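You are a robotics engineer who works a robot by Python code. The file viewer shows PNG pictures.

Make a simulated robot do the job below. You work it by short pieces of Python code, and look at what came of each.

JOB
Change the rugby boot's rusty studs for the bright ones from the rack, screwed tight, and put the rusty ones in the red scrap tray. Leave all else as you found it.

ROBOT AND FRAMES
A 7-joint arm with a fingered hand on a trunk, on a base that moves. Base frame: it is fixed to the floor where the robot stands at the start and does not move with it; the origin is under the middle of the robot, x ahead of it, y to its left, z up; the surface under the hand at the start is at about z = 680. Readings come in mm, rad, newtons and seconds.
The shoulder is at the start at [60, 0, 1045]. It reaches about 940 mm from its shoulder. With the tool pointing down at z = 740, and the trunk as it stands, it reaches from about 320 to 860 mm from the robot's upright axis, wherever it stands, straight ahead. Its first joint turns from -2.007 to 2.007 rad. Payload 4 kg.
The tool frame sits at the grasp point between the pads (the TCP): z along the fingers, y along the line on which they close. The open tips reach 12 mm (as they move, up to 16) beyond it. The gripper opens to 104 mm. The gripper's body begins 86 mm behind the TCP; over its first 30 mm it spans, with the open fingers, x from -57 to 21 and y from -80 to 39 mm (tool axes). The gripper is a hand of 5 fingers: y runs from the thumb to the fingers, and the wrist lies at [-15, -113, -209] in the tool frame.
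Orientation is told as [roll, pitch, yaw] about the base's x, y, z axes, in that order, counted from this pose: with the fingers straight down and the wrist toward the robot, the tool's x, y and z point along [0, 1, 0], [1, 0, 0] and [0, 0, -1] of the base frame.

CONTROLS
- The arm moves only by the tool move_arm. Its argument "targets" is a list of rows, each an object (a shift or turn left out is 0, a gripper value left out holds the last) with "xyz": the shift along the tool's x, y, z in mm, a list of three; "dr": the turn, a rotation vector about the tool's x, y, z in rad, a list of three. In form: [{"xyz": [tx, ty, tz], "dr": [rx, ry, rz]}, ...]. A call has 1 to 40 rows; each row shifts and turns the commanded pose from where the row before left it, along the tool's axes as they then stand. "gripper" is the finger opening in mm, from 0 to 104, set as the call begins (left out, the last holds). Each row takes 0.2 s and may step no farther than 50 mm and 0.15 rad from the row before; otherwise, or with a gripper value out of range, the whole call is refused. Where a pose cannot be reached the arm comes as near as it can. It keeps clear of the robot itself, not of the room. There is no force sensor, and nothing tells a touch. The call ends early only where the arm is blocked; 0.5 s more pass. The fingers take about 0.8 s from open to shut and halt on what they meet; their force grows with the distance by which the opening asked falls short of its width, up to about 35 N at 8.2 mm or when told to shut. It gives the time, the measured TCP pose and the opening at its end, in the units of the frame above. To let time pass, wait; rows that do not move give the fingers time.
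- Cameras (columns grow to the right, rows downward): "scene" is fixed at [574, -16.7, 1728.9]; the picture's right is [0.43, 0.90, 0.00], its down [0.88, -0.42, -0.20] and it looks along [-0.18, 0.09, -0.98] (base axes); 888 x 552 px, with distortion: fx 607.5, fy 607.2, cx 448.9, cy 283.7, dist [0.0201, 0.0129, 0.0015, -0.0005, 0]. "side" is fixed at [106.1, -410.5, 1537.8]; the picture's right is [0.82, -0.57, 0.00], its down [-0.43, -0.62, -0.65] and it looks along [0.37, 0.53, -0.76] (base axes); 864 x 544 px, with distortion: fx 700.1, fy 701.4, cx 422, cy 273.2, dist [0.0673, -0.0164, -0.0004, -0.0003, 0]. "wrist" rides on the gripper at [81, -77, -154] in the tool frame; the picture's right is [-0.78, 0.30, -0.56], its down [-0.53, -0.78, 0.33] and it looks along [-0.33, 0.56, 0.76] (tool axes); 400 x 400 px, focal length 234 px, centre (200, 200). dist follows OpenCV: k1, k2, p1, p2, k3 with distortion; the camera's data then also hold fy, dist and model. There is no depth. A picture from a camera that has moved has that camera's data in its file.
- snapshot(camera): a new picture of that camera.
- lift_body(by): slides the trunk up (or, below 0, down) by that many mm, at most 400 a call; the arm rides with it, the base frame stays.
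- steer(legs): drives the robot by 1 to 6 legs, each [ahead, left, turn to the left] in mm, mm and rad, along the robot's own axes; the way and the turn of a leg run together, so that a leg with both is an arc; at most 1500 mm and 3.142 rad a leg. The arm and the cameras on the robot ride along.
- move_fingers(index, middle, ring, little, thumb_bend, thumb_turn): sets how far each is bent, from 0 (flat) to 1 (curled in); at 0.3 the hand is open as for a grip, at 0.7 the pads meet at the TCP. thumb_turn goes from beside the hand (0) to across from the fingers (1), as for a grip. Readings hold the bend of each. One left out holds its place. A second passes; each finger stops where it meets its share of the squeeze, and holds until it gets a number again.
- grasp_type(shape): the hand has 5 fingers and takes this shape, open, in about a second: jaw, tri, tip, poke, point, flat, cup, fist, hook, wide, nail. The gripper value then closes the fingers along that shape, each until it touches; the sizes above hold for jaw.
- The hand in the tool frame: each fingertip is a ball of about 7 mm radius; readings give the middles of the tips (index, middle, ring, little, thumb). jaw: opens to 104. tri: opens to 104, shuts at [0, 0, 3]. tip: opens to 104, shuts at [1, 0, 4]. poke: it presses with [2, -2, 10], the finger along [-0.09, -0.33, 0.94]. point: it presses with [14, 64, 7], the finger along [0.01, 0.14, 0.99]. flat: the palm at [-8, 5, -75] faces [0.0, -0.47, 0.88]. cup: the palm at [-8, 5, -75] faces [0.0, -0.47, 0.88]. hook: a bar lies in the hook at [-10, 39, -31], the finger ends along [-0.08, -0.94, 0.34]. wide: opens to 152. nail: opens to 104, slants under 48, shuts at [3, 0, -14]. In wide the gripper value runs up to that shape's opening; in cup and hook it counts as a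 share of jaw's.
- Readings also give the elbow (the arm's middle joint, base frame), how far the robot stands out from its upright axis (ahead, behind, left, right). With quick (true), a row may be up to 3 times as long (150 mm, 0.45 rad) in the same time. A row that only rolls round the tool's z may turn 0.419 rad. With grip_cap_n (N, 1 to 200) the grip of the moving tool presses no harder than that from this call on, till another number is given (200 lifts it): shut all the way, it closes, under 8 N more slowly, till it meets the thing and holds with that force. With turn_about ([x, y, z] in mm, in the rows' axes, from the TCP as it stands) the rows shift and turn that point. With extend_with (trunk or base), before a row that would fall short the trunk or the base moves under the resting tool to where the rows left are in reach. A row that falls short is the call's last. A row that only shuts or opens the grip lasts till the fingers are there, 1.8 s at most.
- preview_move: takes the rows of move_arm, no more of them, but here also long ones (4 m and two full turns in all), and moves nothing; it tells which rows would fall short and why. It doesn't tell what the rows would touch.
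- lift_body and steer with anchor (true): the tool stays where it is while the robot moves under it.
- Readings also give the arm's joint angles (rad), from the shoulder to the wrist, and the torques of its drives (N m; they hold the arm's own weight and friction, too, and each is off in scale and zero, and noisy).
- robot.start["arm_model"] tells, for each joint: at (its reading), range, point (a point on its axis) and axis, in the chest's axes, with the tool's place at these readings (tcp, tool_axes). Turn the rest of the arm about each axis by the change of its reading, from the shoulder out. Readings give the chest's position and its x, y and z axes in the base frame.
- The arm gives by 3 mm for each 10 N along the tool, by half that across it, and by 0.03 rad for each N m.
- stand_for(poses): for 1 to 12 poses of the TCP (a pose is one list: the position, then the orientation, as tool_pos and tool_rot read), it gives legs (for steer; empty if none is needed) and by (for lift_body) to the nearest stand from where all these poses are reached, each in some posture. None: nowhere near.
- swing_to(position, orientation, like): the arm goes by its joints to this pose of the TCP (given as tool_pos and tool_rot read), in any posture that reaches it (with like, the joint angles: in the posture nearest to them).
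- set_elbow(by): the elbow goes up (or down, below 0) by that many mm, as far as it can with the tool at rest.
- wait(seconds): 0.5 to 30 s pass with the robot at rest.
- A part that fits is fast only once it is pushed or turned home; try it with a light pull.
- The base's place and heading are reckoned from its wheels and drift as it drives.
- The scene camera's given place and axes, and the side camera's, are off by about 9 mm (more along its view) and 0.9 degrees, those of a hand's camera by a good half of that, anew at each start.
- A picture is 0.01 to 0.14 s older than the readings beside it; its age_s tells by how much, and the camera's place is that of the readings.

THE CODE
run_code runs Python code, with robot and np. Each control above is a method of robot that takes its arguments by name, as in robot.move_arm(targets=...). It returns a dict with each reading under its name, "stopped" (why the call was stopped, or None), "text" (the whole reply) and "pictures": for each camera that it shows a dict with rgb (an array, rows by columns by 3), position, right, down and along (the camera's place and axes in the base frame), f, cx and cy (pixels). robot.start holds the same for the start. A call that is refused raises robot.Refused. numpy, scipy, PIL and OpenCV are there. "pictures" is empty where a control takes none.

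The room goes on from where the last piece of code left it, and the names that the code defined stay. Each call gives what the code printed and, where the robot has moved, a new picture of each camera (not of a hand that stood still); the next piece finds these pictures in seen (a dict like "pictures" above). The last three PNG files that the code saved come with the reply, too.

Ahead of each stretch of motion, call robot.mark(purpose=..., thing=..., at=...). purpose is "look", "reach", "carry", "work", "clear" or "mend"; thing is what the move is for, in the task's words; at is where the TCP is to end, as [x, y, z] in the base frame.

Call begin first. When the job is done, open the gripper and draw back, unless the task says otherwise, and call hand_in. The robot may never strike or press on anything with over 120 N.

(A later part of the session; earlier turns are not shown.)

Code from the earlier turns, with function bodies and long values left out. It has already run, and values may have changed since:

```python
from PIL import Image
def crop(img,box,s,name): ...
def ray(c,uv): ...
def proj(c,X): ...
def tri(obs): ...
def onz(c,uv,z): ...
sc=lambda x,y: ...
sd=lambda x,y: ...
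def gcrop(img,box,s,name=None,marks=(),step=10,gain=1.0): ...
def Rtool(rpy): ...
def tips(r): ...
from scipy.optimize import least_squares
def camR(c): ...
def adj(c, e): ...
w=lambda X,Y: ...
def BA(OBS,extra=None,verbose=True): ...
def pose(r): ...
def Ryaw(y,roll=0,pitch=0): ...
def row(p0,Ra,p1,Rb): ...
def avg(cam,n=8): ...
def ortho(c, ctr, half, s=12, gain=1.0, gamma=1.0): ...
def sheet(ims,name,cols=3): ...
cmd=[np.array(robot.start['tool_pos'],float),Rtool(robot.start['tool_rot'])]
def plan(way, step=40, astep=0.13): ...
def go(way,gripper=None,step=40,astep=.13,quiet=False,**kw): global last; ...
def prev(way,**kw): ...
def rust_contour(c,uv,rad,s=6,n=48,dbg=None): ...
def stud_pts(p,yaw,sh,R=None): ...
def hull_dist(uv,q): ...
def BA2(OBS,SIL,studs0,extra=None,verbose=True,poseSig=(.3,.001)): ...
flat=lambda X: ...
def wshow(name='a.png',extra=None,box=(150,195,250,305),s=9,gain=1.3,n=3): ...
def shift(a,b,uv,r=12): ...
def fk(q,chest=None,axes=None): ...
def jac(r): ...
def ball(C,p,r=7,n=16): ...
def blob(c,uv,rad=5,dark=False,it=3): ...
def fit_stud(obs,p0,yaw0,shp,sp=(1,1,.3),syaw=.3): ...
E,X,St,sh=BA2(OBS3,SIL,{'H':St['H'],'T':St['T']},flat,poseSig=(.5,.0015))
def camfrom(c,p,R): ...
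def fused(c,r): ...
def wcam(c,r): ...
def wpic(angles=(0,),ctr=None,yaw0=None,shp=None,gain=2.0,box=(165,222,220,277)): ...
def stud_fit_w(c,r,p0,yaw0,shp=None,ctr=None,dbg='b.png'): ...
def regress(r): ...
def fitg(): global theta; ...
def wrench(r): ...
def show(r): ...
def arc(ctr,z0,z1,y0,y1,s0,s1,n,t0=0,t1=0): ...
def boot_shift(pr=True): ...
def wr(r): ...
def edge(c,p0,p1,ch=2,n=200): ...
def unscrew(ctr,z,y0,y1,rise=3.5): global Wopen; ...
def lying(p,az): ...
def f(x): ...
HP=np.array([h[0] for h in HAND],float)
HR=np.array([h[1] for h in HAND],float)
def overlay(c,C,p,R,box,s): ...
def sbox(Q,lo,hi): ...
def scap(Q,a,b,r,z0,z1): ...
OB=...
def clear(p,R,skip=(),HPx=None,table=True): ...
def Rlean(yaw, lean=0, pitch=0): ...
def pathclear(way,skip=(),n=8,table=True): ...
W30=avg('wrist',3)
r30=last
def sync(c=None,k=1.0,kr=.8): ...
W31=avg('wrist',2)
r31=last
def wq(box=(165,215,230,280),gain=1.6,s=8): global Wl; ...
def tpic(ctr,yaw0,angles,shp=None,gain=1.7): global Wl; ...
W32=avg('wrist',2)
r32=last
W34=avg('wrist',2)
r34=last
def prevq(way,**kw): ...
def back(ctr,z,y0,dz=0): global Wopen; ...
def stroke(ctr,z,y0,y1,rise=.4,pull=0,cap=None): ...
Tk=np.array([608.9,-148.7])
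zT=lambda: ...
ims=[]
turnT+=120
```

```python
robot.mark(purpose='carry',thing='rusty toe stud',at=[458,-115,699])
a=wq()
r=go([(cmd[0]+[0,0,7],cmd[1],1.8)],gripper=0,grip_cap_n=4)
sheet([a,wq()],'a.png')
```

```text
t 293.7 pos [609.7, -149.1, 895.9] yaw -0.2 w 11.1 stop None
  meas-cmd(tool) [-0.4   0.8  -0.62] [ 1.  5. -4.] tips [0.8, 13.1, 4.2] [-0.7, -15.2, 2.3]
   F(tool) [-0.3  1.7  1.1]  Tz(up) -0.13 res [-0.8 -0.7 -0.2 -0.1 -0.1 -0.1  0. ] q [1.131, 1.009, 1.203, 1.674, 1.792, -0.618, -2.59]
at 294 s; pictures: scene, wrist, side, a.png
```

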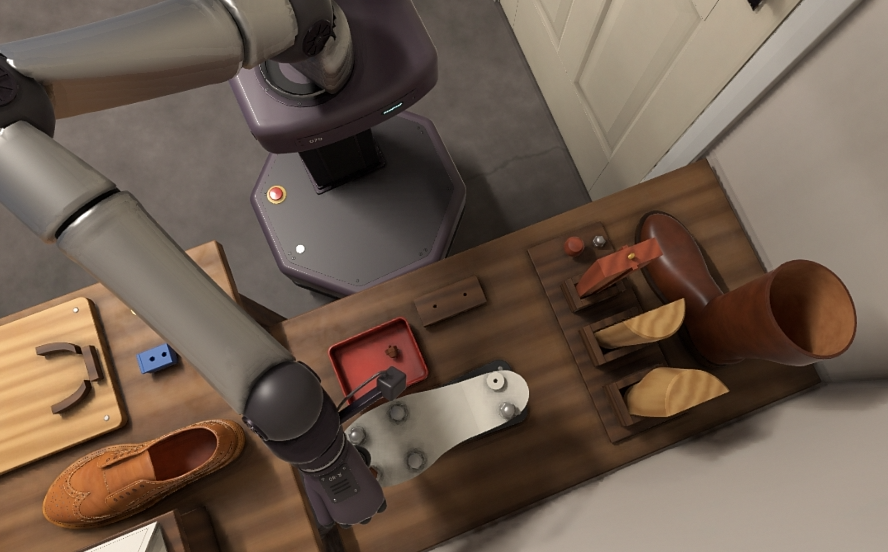

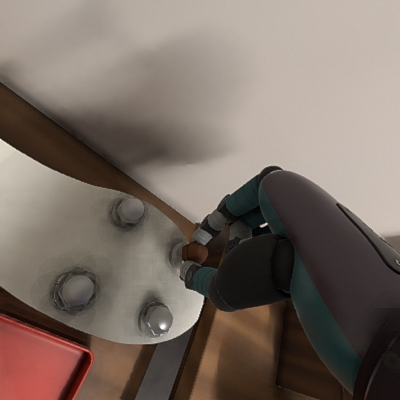

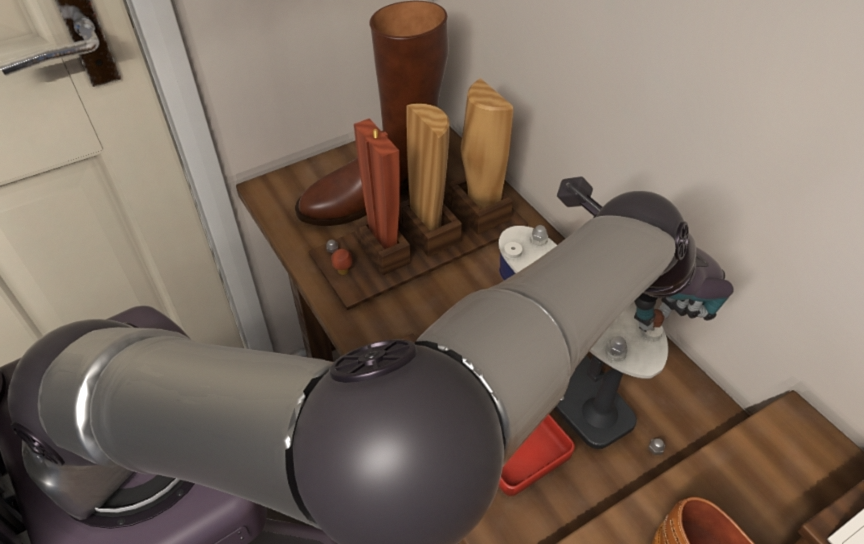

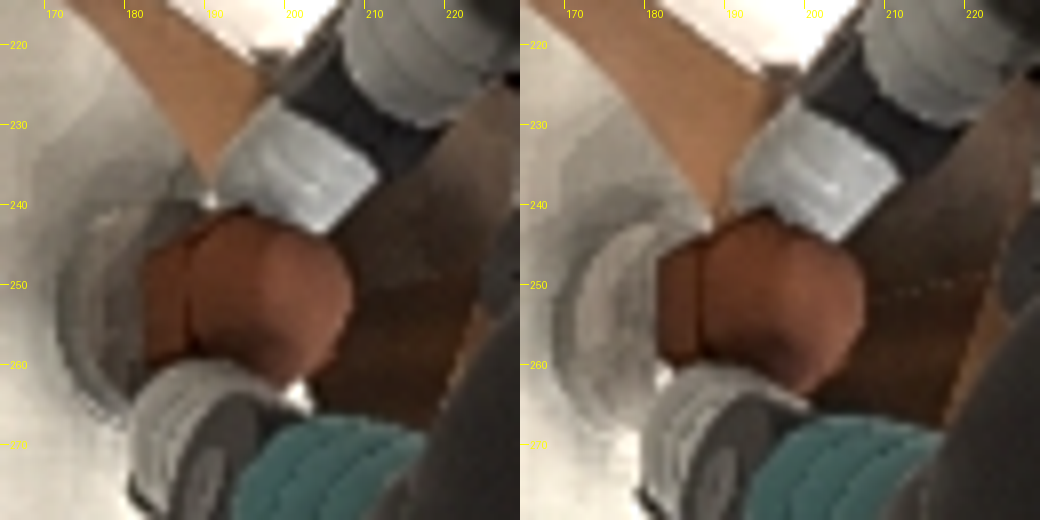

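```python
way=[([606,-148,919],Rlean(-2),12),([525,-135,922],Rlean(-8)),([470,-122,890],Rlean(-10)),([457,-118,770],Rlean(-5)),([457,-118,715],Rlean(0)),([457,-118,698],Rlean(0),9)]
pathclear(way);prevq(way,step=28)
```

```text
seg [ 606 -148  919] (np.float64(0.12), ('studs', (12.4, 23)))
  seg [ 525 -135  922] (np.float64(0.25), ('studs', (12.8, 22)))
  seg [ 470 -122  890] (np.float64(0.12), ('studs', (13.1, 0)))
  seg [ 457 -118  770] (np.float64(0.38), ('toe', (13.9, 2)))
  seg [ 457 -118  715] (np.float64(0.12), ('toe', (23.2, 2)))
  seg [ 457 -118  698] (np.float64(1.0), ('table', (34.0, 5)))
17 every row is in reach
at 294 s; pictures: scene, wrist, side
```

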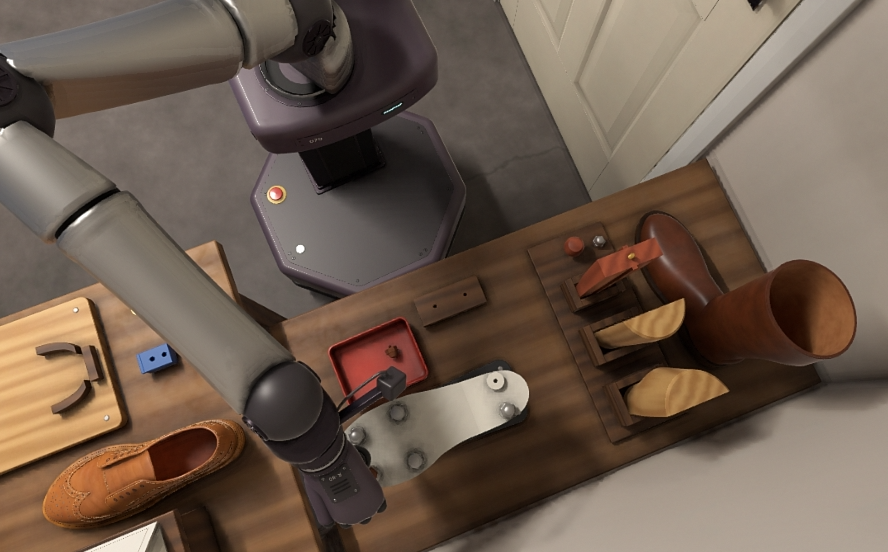

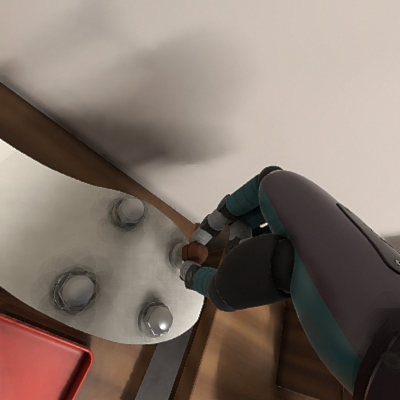

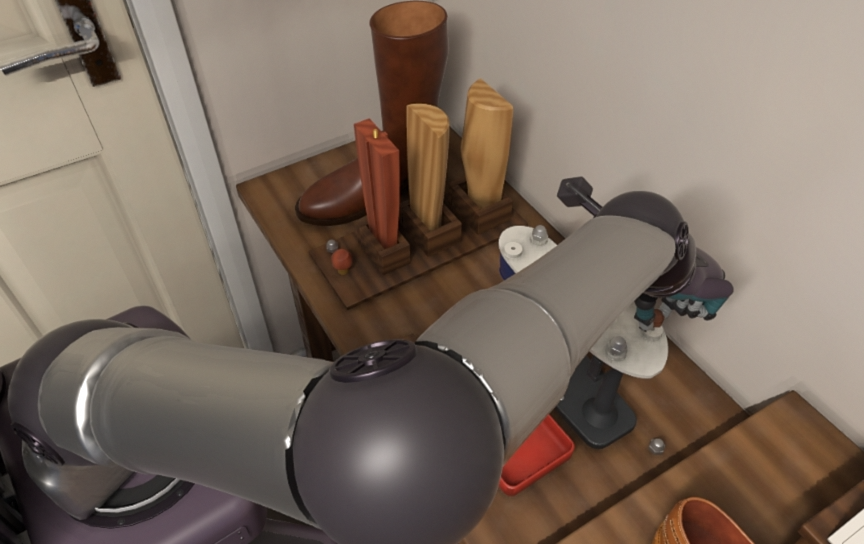

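```python
way=[([606,-148,920],Rlean(-2),12),([520,-135,924],Rlean(-8)),([462,-122,890],Rlean(-10)),([453,-118,770],Rlean(-5)),([455,-118,715],Rlean(0)),([456,-118,698.5],Rlean(0),9)]
r=go(way,step=28);print(r['elbow'])
wq(box=(140,200,250,310),s=8).save('a.png')
```

```text
t 297.9 pos [455.5, -118.6, 698.0] yaw -0.1 w 11.1 stop None
  meas-cmd(tool) [-0.6 -0.5  0.5] [ 1.  6. -1.] tips [0.8, 13.1, 4.2] [-0.7, -15.2, 2.3]
   F(tool) [0.5 3.2 4.6]  Tz(up) -0.07 res [-0.3  0.1 -0.2  0.3 -0.1 -0.1  0. ] q [1.293, 1.325, 0.915, 2.126, 0.565, -0.592, -1.676]
[152.1, -330.1, 1133.3]
at 298 s; pictures: scene, wrist, side, a.png
```

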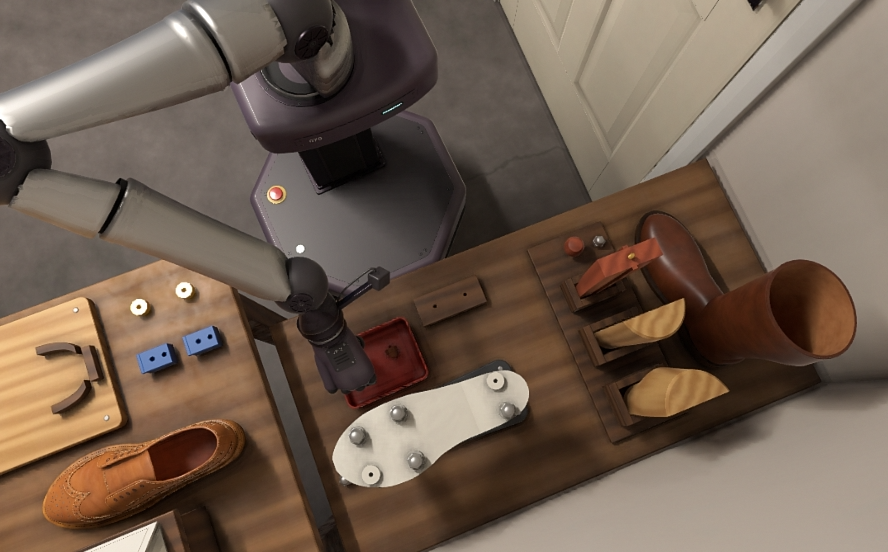

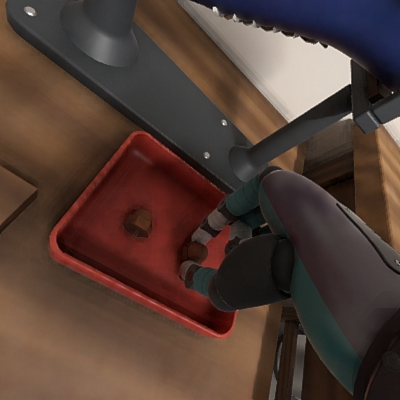

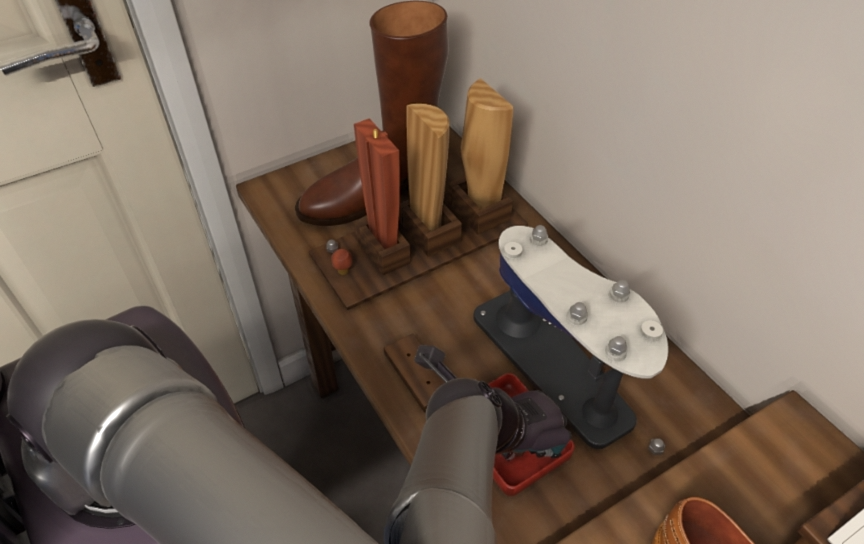

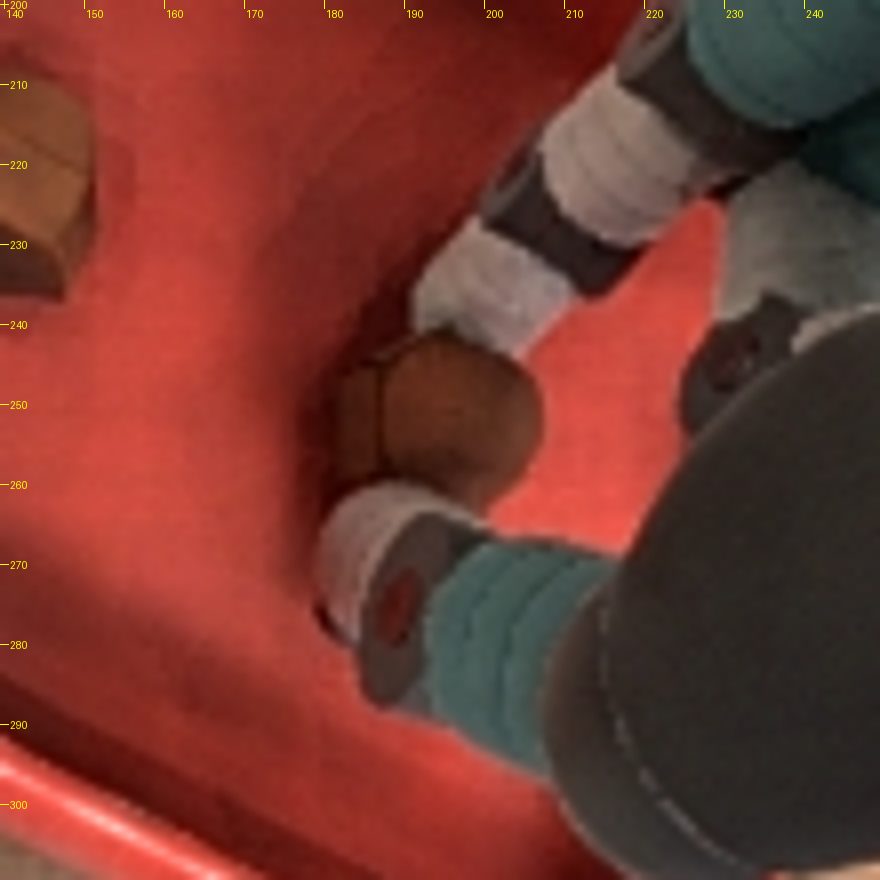

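```python
import inspect
sc=avg('scene',4); sd=avg('side',4); w=avg('wrist',2)
Image.fromarray(sc['rgb']).save('a.png');Image.fromarray(sd['rgb']).save('b.png');Image.fromarray(w['rgb']).resize((800,800)).save('c.png')
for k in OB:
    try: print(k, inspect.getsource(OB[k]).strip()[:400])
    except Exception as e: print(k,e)
print(HP,HR)
```

```text
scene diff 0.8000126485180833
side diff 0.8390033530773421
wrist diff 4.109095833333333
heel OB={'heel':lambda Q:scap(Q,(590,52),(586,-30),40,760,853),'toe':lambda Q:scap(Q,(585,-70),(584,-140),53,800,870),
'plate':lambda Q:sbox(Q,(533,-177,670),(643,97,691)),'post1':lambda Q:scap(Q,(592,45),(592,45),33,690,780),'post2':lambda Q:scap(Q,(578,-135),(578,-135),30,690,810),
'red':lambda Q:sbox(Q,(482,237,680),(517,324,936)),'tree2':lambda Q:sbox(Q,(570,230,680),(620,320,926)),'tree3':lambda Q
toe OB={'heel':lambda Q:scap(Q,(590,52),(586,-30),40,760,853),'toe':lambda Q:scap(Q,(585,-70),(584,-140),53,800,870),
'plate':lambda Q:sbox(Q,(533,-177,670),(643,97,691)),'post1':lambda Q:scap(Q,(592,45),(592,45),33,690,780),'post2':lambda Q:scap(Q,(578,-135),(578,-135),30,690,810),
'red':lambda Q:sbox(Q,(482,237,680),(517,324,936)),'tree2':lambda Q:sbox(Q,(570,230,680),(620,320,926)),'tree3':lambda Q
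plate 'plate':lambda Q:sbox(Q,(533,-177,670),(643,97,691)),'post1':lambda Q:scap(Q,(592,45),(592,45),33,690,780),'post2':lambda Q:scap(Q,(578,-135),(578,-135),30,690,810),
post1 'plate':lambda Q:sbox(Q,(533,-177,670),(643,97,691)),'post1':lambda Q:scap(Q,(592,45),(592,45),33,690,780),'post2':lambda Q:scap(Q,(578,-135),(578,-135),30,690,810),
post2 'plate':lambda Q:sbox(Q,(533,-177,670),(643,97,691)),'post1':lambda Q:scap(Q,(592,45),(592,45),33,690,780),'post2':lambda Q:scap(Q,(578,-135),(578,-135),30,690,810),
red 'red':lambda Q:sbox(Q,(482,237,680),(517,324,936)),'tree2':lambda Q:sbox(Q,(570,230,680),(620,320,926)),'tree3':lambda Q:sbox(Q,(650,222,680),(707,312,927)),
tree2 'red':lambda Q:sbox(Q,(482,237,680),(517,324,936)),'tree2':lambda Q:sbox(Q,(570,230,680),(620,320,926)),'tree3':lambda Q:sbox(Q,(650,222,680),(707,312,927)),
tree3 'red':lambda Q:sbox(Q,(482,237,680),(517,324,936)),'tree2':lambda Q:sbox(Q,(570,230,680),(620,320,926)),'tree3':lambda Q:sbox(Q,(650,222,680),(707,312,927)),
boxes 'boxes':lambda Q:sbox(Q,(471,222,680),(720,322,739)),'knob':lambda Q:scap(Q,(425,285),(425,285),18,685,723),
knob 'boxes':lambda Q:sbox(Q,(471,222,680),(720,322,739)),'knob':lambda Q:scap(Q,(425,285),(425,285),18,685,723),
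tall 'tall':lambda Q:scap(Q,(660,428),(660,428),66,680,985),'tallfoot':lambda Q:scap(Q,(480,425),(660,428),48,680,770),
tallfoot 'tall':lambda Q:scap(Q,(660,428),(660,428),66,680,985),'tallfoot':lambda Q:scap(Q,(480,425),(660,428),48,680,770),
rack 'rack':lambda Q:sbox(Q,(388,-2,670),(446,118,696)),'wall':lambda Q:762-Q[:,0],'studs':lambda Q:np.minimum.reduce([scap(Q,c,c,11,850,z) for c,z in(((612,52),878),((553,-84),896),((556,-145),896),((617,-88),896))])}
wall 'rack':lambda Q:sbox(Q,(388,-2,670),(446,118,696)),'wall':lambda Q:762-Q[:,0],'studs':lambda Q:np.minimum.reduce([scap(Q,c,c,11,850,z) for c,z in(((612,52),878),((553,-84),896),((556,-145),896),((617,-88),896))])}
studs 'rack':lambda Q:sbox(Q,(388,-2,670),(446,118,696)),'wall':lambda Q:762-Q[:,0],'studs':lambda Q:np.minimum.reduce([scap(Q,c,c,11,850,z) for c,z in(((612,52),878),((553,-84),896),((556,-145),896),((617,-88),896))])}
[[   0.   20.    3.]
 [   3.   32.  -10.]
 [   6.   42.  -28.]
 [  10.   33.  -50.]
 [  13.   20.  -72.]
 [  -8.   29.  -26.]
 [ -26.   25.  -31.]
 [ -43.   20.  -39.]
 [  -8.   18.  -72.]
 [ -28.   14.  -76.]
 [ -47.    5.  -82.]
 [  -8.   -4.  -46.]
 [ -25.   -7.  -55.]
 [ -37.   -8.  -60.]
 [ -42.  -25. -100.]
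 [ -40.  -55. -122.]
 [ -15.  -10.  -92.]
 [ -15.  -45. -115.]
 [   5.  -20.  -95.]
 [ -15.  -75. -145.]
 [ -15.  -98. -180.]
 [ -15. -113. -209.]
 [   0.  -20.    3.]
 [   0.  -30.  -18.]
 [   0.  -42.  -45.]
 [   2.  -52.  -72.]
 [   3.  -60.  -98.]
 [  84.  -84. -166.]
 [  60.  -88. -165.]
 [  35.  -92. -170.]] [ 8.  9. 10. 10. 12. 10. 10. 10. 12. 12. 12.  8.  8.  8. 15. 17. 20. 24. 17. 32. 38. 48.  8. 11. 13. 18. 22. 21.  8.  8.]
at 298 s; pictures: a.png, b.png, c.png
```

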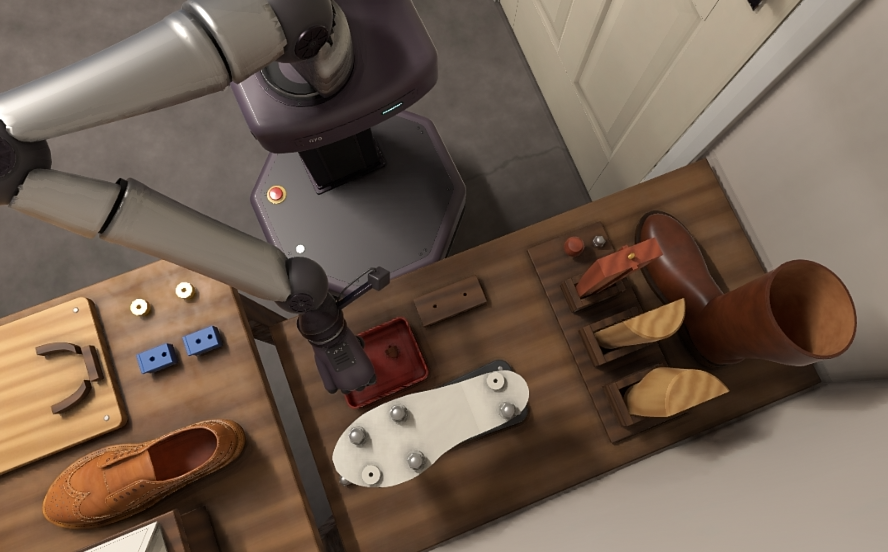

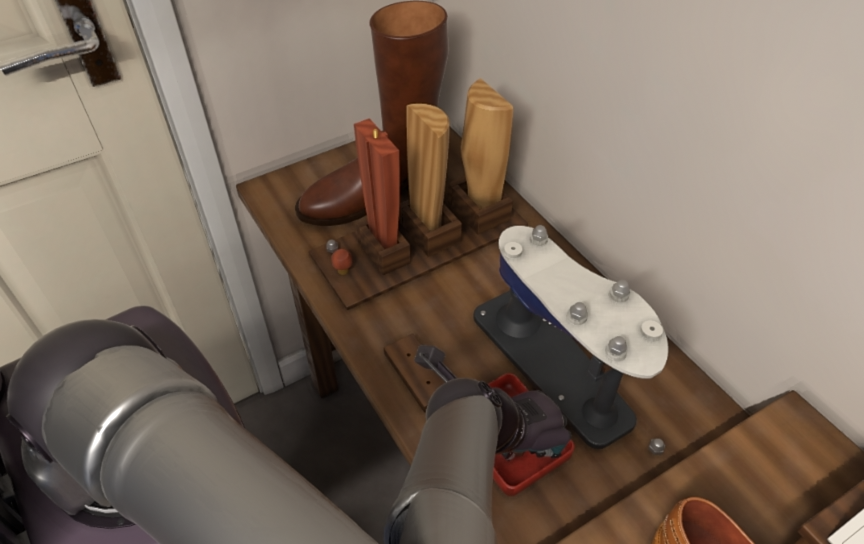

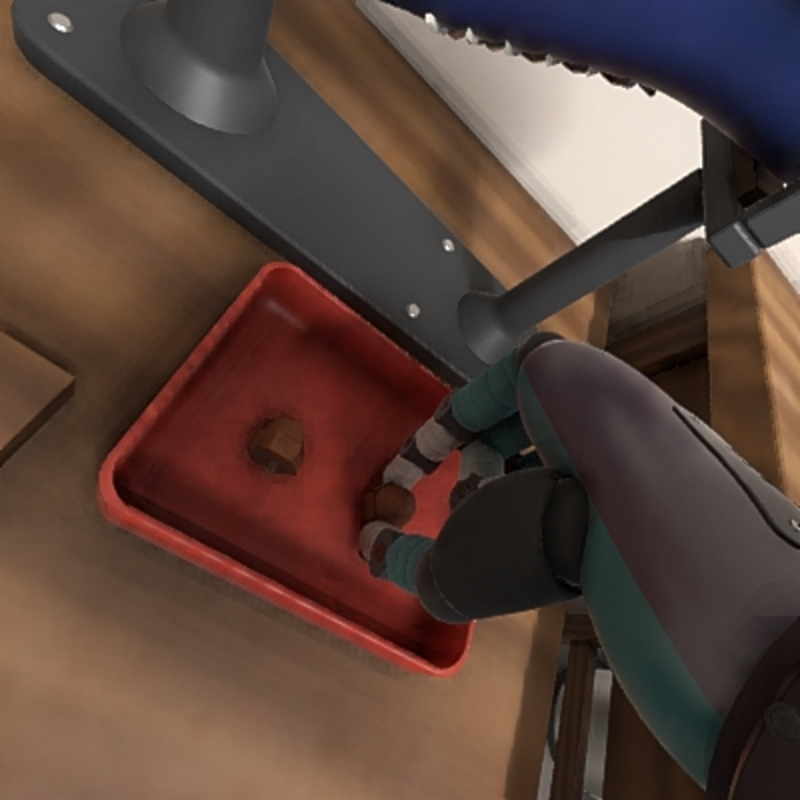

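```python
print([ (j['range']) for j in robot.start['arm_model']['joints']] if 'joints' in robot.start['arm_model'] else robot.start['arm_model'].keys())
names=[n for n in globals() if n[0]=='W' and n[1:].isdigit()]
print(names)
L1=np.array([605.6,-217,684.]);L2=np.array([432.5,333,690.6])
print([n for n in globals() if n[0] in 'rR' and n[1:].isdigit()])
for n in names:
    c=globals()[n]
    if not isinstance(c,dict) or 'rgb' not in c: continue
    C=adj(c,E['wrist'])
    out=[]
    for L in (L1,L2):
        d=L-C['position'];uv=proj(C,L+[0,0,8])[0]
        out.append((np.round(uv),round(np.linalg.norm(d))) if d@C['along']>0 and (uv>8).all() and (uv<392).all() else None)
    print(n,out)
```

```text
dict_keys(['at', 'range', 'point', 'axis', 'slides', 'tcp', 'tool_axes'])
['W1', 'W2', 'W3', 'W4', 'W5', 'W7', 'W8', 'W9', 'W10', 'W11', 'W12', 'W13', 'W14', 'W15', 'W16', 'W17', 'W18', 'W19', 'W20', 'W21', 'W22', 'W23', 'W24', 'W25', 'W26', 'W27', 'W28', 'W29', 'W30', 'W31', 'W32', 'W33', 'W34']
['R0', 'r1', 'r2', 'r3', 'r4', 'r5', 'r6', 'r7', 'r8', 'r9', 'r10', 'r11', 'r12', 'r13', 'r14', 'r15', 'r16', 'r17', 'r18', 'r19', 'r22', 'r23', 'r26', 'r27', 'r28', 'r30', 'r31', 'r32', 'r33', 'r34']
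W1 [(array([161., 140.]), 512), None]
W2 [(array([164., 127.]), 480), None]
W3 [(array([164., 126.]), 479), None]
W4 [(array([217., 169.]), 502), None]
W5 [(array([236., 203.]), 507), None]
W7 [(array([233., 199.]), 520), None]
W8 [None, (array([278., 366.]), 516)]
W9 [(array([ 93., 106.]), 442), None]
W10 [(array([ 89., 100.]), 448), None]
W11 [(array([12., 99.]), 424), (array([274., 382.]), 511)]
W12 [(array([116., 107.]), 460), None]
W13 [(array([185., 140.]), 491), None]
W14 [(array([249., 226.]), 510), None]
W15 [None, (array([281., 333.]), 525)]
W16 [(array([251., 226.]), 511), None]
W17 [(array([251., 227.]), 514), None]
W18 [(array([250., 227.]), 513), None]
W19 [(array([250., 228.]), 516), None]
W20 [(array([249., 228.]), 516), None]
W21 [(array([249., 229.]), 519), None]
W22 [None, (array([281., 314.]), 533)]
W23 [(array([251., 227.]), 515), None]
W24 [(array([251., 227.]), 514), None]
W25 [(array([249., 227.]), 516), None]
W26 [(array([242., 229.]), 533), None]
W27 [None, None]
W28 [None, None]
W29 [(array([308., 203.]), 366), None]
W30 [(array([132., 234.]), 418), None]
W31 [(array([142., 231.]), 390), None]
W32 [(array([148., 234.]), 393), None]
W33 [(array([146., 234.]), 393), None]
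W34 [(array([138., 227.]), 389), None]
at 298 s; pictures: none, as the robot has not moved
```

```python
print(robot.start['arm_model']['range'])
ims=[]
for n in ['W9','W12','W30','W31','W32','W34']:
    c=globals()[n];C=adj(c,E['wrist']);u,v=proj(C,L1+[0,0,8])[0].astype(int)
    ims.append(gcrop(c['rgb'],(u-14,v-14,u+14,v+14),14,None,gain=1.6))
sd=avg('side',10);Cd=adj(sd,E['side']);u,v=proj(Cd,L1+[0,0,8])[0].astype(int)
ims.append(gcrop(sd['rgb'],(u-14,v-14,u+14,v+14),14,None,gain=1.4))
sc=avg('scene',10);Cs=adj(sc,E['scene']);u,v=proj(Cs,L1+[0,0,8])[0].astype(int)
ims.append(gcrop(sc['rgb'],(u-14,v-14,u+14,v+14),14,None,gain=1.4))
sheet(ims,'a.png',4)
ims=[]
for C in (Cd,Cs):
    u,v=proj(C,L2+[0,0,8])[0].astype(int);ims.append(gcrop(C['rgb'],(u-14,v-14,u+14,v+14),14,None,gain=1.4))
    u,v=proj(C,[553,-84,885])[0].astype(int);ims.append(gcrop(C['rgb'],(u-16,v-16,u+16,v+16),12,None,gain=1.0))
sheet(ims,'b.png',4)
```

```text
[[-1.95477, 1.95477], [-0.31416, 2.70526], [-2.56563, 2.56563], [0.03491, 2.6529], [-2.86234, 2.86234], [-2.00713, 2.00713], [-3.00197, 3.00197]]
side diff 0.8392040554647785
scene diff 0.8003669430299865
at 298 s; pictures: a.png, b.png
```

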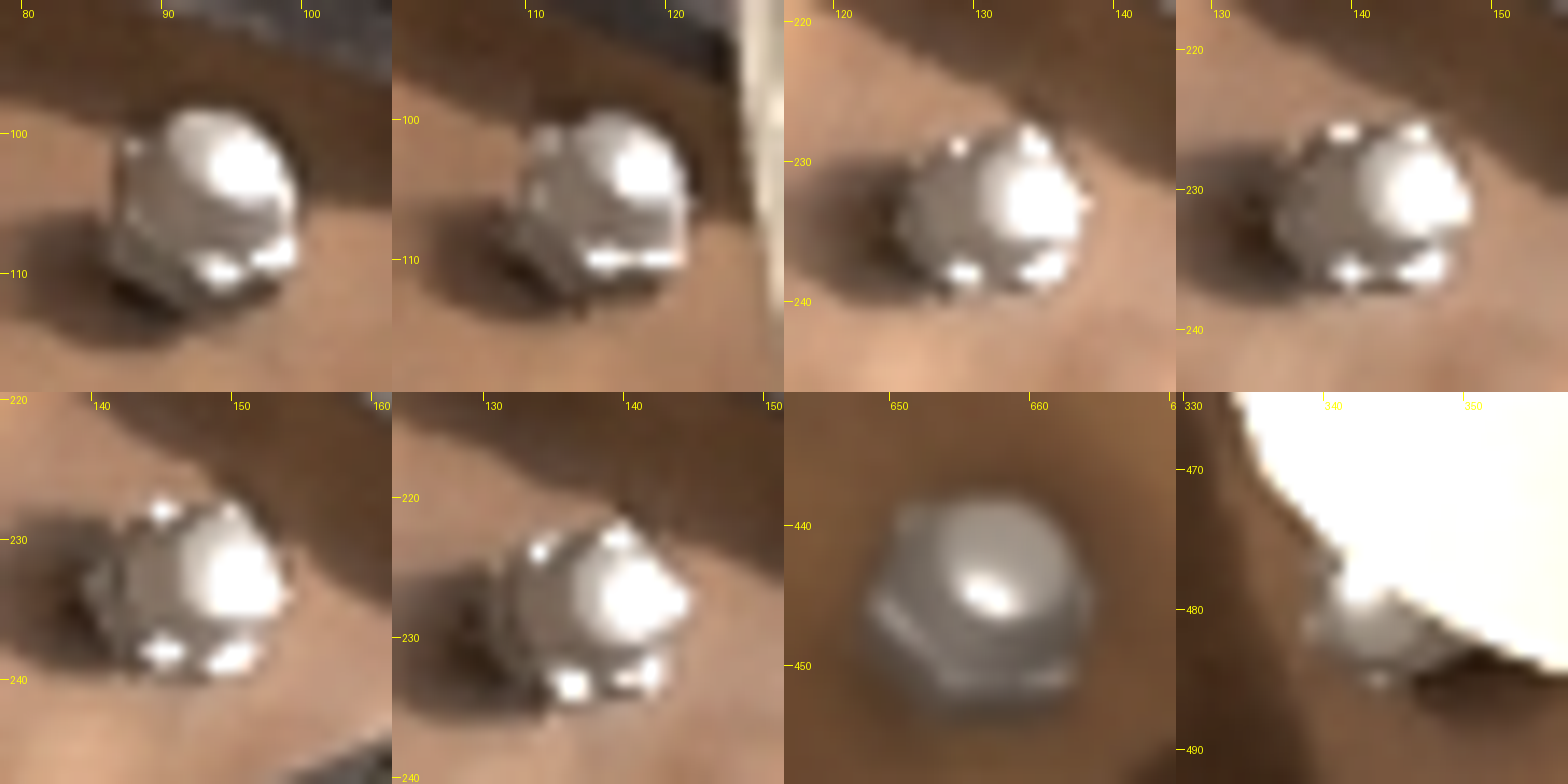

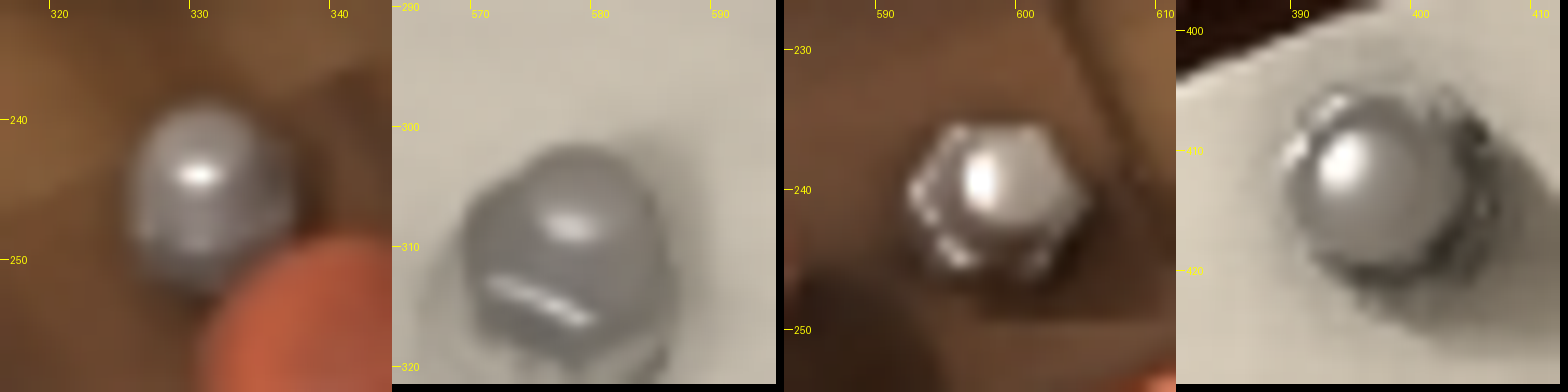

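```python
def hexfit(C,uvs,z):
    P=np.array([onz(C,uv,z)[:2] for uv in uvs])
    def f(x):
        d=P-x[:2];a=np.arctan2(d[:,1],d[:,0]);k=np.round((a-x[2])/(np.pi/3));b=x[2]+k*np.pi/3
        return (d-x[3]*np.stack([np.cos(b),np.sin(b)],1)).ravel().tolist()+[(x[3]-9.7)*1.0]
    best=min((least_squares(f,np.r_[P.mean(0),a,9.7]) for a in np.radians([0,15,30,45])),key=lambda s:s.cost)
    return best.x[:2].round(2),'flat normal',round((np.degrees(best.x[2])+30)%60,1),'r',round(best.x[3],2),'cost',round(best.cost,2)
print(hexfit(wcam(W30,r30),[(129,229),(134.2,228.3),(137.5,233),(134.8,237.5),(129.2,238)],691))
print(hexfit(wcam(W31,r31),[(139.5,226),(144.7,226),(144.8,235.5),(140,236)],691))
print(hexfit(wcam(W32,r32),[(145,228),(150,228),(153.5,234),(150,238.5),(145,238)],691))
print(hexfit(wcam(W34,r34),[(134,224),(139.5,223),(141.5,233),(136.3,233.5)],691))
print(hexfit(Cd,[(649.5,445.5),(654.5,451),(662.5,451),(664,444.5),(651.5,439.5)],691))
print(hexfit(Cs,[(596,236),(601.5,236),(604.7,241),(601.5,245.3),(596,245),(593,240)],697.5))
```

```text
(array([ 606.29, -217.78]), 'flat normal', np.float64(56.4), 'r', np.float64(9.23), 'cost', np.float64(0.8))
(array([ 605.78, -217.81]), 'flat normal', np.float64(55.2), 'r', np.float64(9.04), 'cost', np.float64(0.77))
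(array([ 606.19, -218.79]), 'flat normal', np.float64(57.7), 'r', np.float64(9.52), 'cost', np.float64(1.25))
(array([ 605.97, -215.87]), 'flat normal', np.float64(58.2), 'r', np.float64(9.19), 'cost', np.float64(0.4))
(array([ 606.44, -215.81]), 'flat normal', np.float64(58.3), 'r', np.float64(9.64), 'cost', np.float64(0.29))
(array([431.61, 334.25]), 'flat normal', np.float64(31.4), 'r', np.float64(9.63), 'cost', np.float64(0.48))
at 298 s; pictures: none, as the robot has not moved
```

```python
L1=np.array([606.1,-217.2,684.])
way=[((456,-118,745),Rlean(0)),((490,-190,775),Rlean(25)),((560,-235,770),Rlean(48)),((606,-217,735),Rlean(57)),((606,-217,691),Rlean(57))]
pathclear(way)
prevq(way)
rows,p,R=plan(way);print(robot.preview_move(targets=rows)['text'])
way2=way+[((606,-230,760),Rlean(57)),((610,-265,880),Rlean(35)),((609,-225,925),Rlean(10)),((609,-149,915),Rlean(-3))]
pathclear(way2);prevq(way2)
```

```text
seg [ 456 -118  745] (np.float64(1.0), ('toe', (32.7, 3)))
  seg [ 490 -190  775] (np.float64(1.0), ('toe', (1.3, 2)))
  seg [ 560 -235  770] (np.float64(0.5), ('toe', (-10.5, 2)))
  seg [ 606 -217  735] (np.float64(0.5), ('toe', (-8.1, 3)))
  seg [ 606 -217  691] (np.float64(0.12), ('toe', (-7.5, 4)))
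14 every row is in reach
every row is in reach
fingertips at the last pose, as now bent (base frame): [[613.0, -206.0, 687.0], [612.0, -225.0, 747.0], [624.0, -235.0, 754.0], [634.0, -243.0, 759.0], [597.0, -231.0, 688.0]]
  seg [ 456 -118  745] (np.float64(1.0), ('toe', (32.7, 3)))
  seg [ 490 -190  775] (np.float64(1.0), ('toe', (1.3, 2)))
  seg [ 560 -235  770] (np.float64(0.5), ('toe', (-10.5, 2)))
  seg [ 606 -217  735] (np.float64(0.5), ('toe', (-8.1, 3)))
  seg [ 606 -217  691] (np.float64(0.12), ('toe', (-7.5, 4)))
  seg [ 606 -230  760] (np.float64(0.5), ('toe', (-1.1, 4)))
  seg [ 610 -265  880] (np.float64(0.12), ('toe', (7.3, 3)))
  seg [ 609 -225  925] (np.float64(0.5), ('toe', (53.4, 0)))
  seg [ 609 -149  915] (np.float64(1.0), ('studs', (19.3, 22)))
26 every row is in reach
at 298 s; pictures: scene, wrist, side
```

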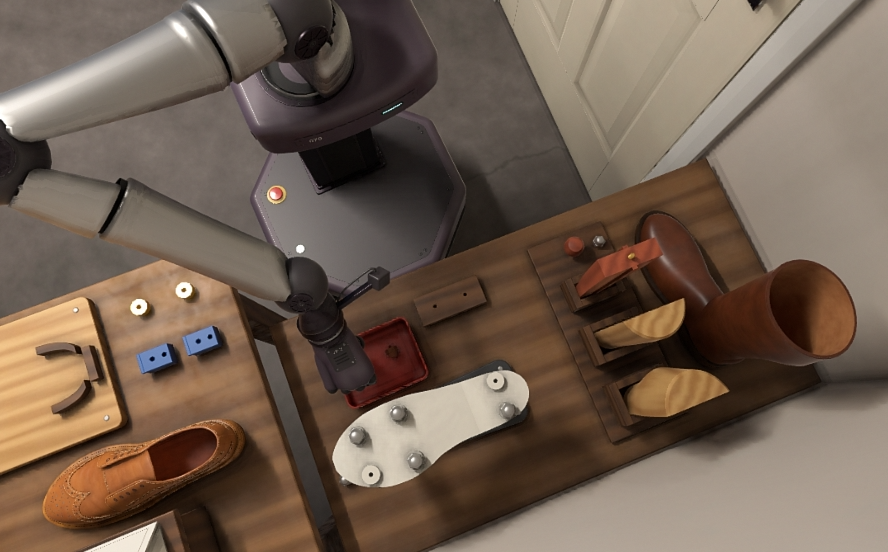

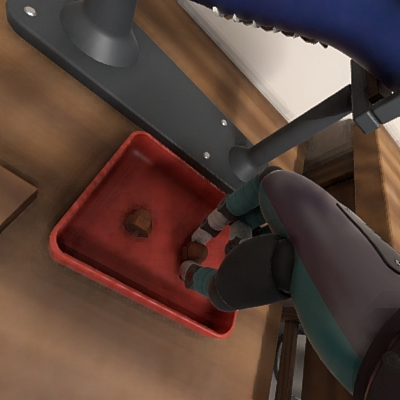

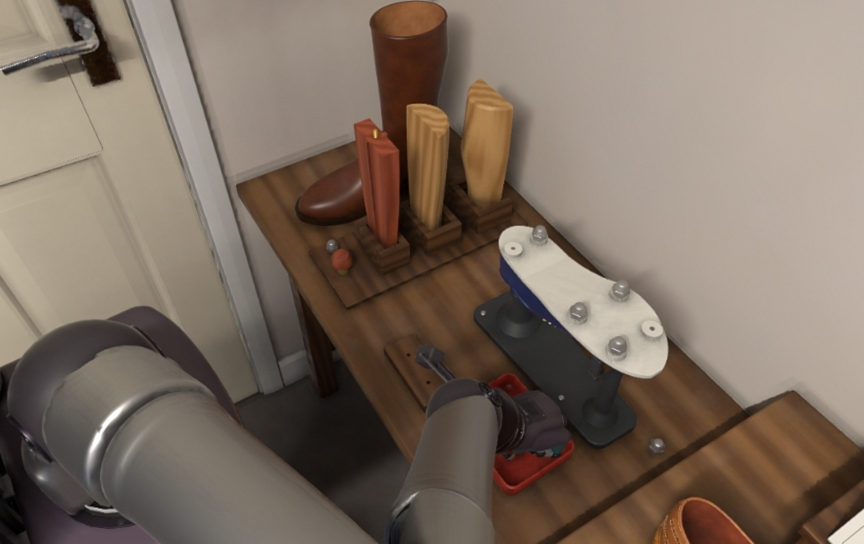

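```python
way=[((456,-120,735),Rlean(0),20),((480,-200,750),Rlean(20)),((545,-258,745),Rlean(42)),((592,-245,730),Rlean(55)),((605,-224,720),Rlean(57),20)]
pathclear(way);prevq(way)
go([((456,-118,696),Rlean(0))],quiet=True)
robot.mark(purpose='clear',thing='rusty toe stud',at=[456,-120,735])
r=go([((456,-118,696),Rlean(0))],gripper=33)
sheet([wq((150,200,250,300),2.0,6)],'a.png')
```

```text
seg [ 456 -120  735] (np.float64(1.0), ('toe', (35.0, 3)))
  seg [ 480 -200  750] (np.float64(0.75), ('toe', (20.8, 3)))
  seg [ 545 -258  745] (np.float64(0.38), ('toe', (16.7, 3)))
  seg [ 592 -245  730] (np.float64(1.0), ('toe', (16.6, 4)))
  seg [ 605 -224  720] (np.float64(1.0), ('toe', (1.4, 4)))
12 every row is in reach
t 299.8 pos [454.5, -117.3, 697.9] yaw -0.1 w 33.1 stop None
  meas-cmd(tool) [ 0.7  -1.51 -1.89] [ 1.  6. -1.] tips [-0.2, 23.8, 4.0] [-0.5, -24.3, 2.9]
   F(tool) [0.  1.2 1.8]  Tz(up) 0.02 res [ 0.  -0.1 -0.2  0.1 -0.   0.   0. ] q [1.293, 1.33, 0.913, 2.124, 0.559, -0.593, -1.674]
at 300 s; pictures: scene, wrist, side, a.png
```

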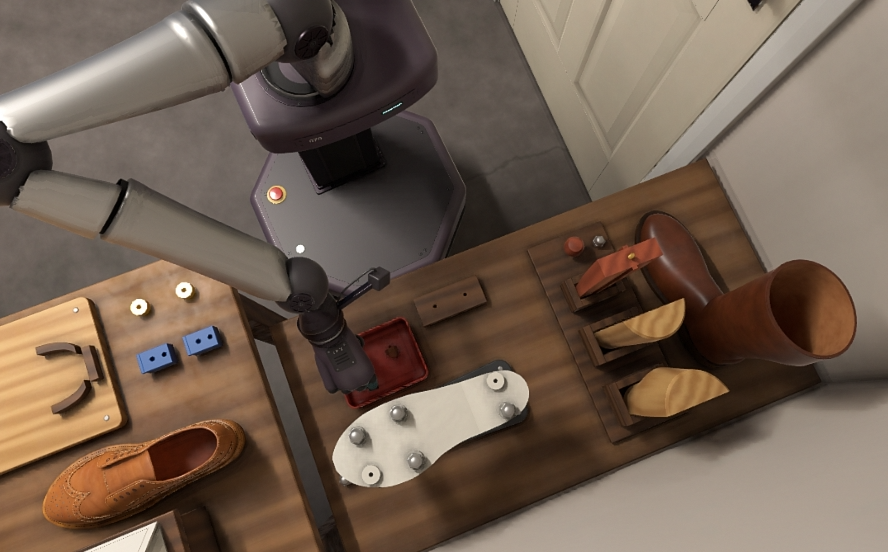

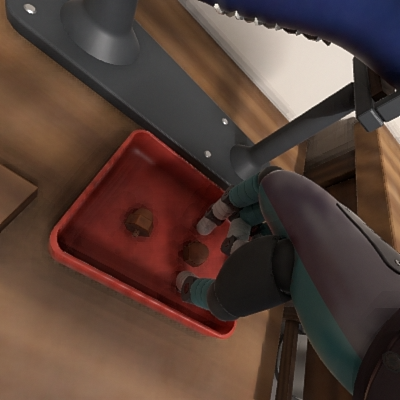

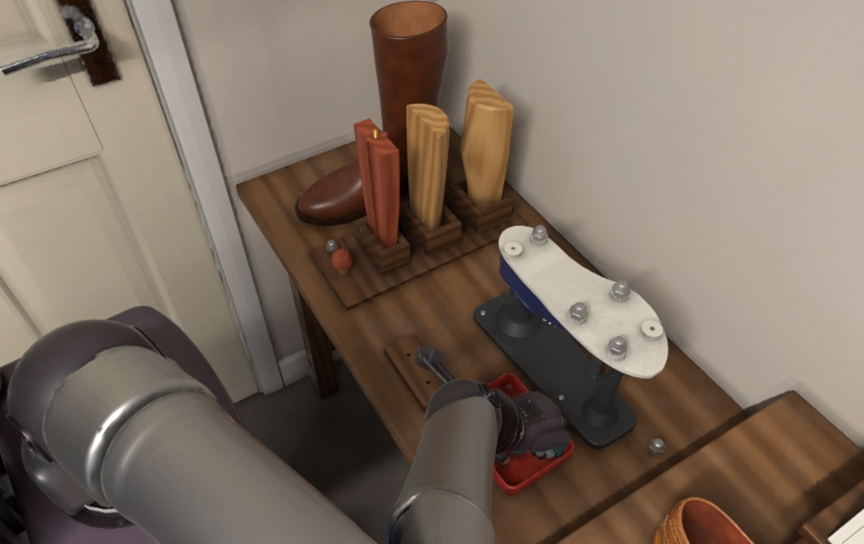

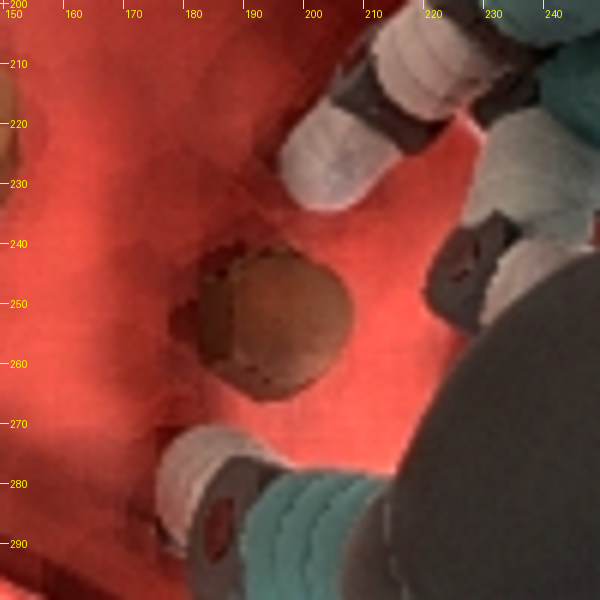

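```python
robot.mark(purpose='reach',thing='bright stud by the toe',at=[606,-217,691])
way=[((456,-120,735),Rlean(0),20),((480,-200,750),Rlean(20)),((545,-258,745),Rlean(42)),((592,-247,730),Rlean(55)),((604,-227,720),Rlean(57),20)]
r=go(way);r35=r
print(r['text'][:200]);W35=avg('wrist',4)
C=wcam(W35,r35);u,v=proj(C,L1+[0,0,8])[0].astype(int)
shB=np.array([18.37,6.85,5.8,18.0])
sheet([gcrop(W35['rgb'],(u-22,v-22,u+22,v+22),14,None,gain=1.6),gcrop(W35['rgb'],(u-22,v-22,u+22,v+22),14,None,proj(C,stud_pts(L1,np.radians(57),shB)[:12]),gain=1.6)],'a.png')
```

```text
t 302.8 pos [602.5, -221.7, 721.8] yaw 56.5 w 35.7 stop None
  meas-cmd(tool) [ 4.16  3.53 -1.96] [-32.    7.8  -8.7] tips [-0.2, 23.8, 4.0] [-9.1, -28.8, 2.3]
   F(tool) [ -9.9 -15.4   2.3]  Tz(up) 0.16 res [ 2.1  1.7  0.4  0.2  0.3  0.1 -0. ] q [0.756, 1.239, 0.349, 1.096, 0.375, 0.885, -1.873]
clock: 302.8
tool_pos: [602.5, -221.7, 721.8]
tool_rot: [-0.011, 0.031, 0.986]
gripper_width: 35.7
shape: tip
bend: [0.56, 0.93, 0.95, 0.96, 0.54, 1.0]
fingertips: [[-0.2, 23.8, 4.0], [-9.2, -4.3, -48
wrist diff 1.1319791666666668
at 303 s; pictures: scene, wrist, side, a.png
```

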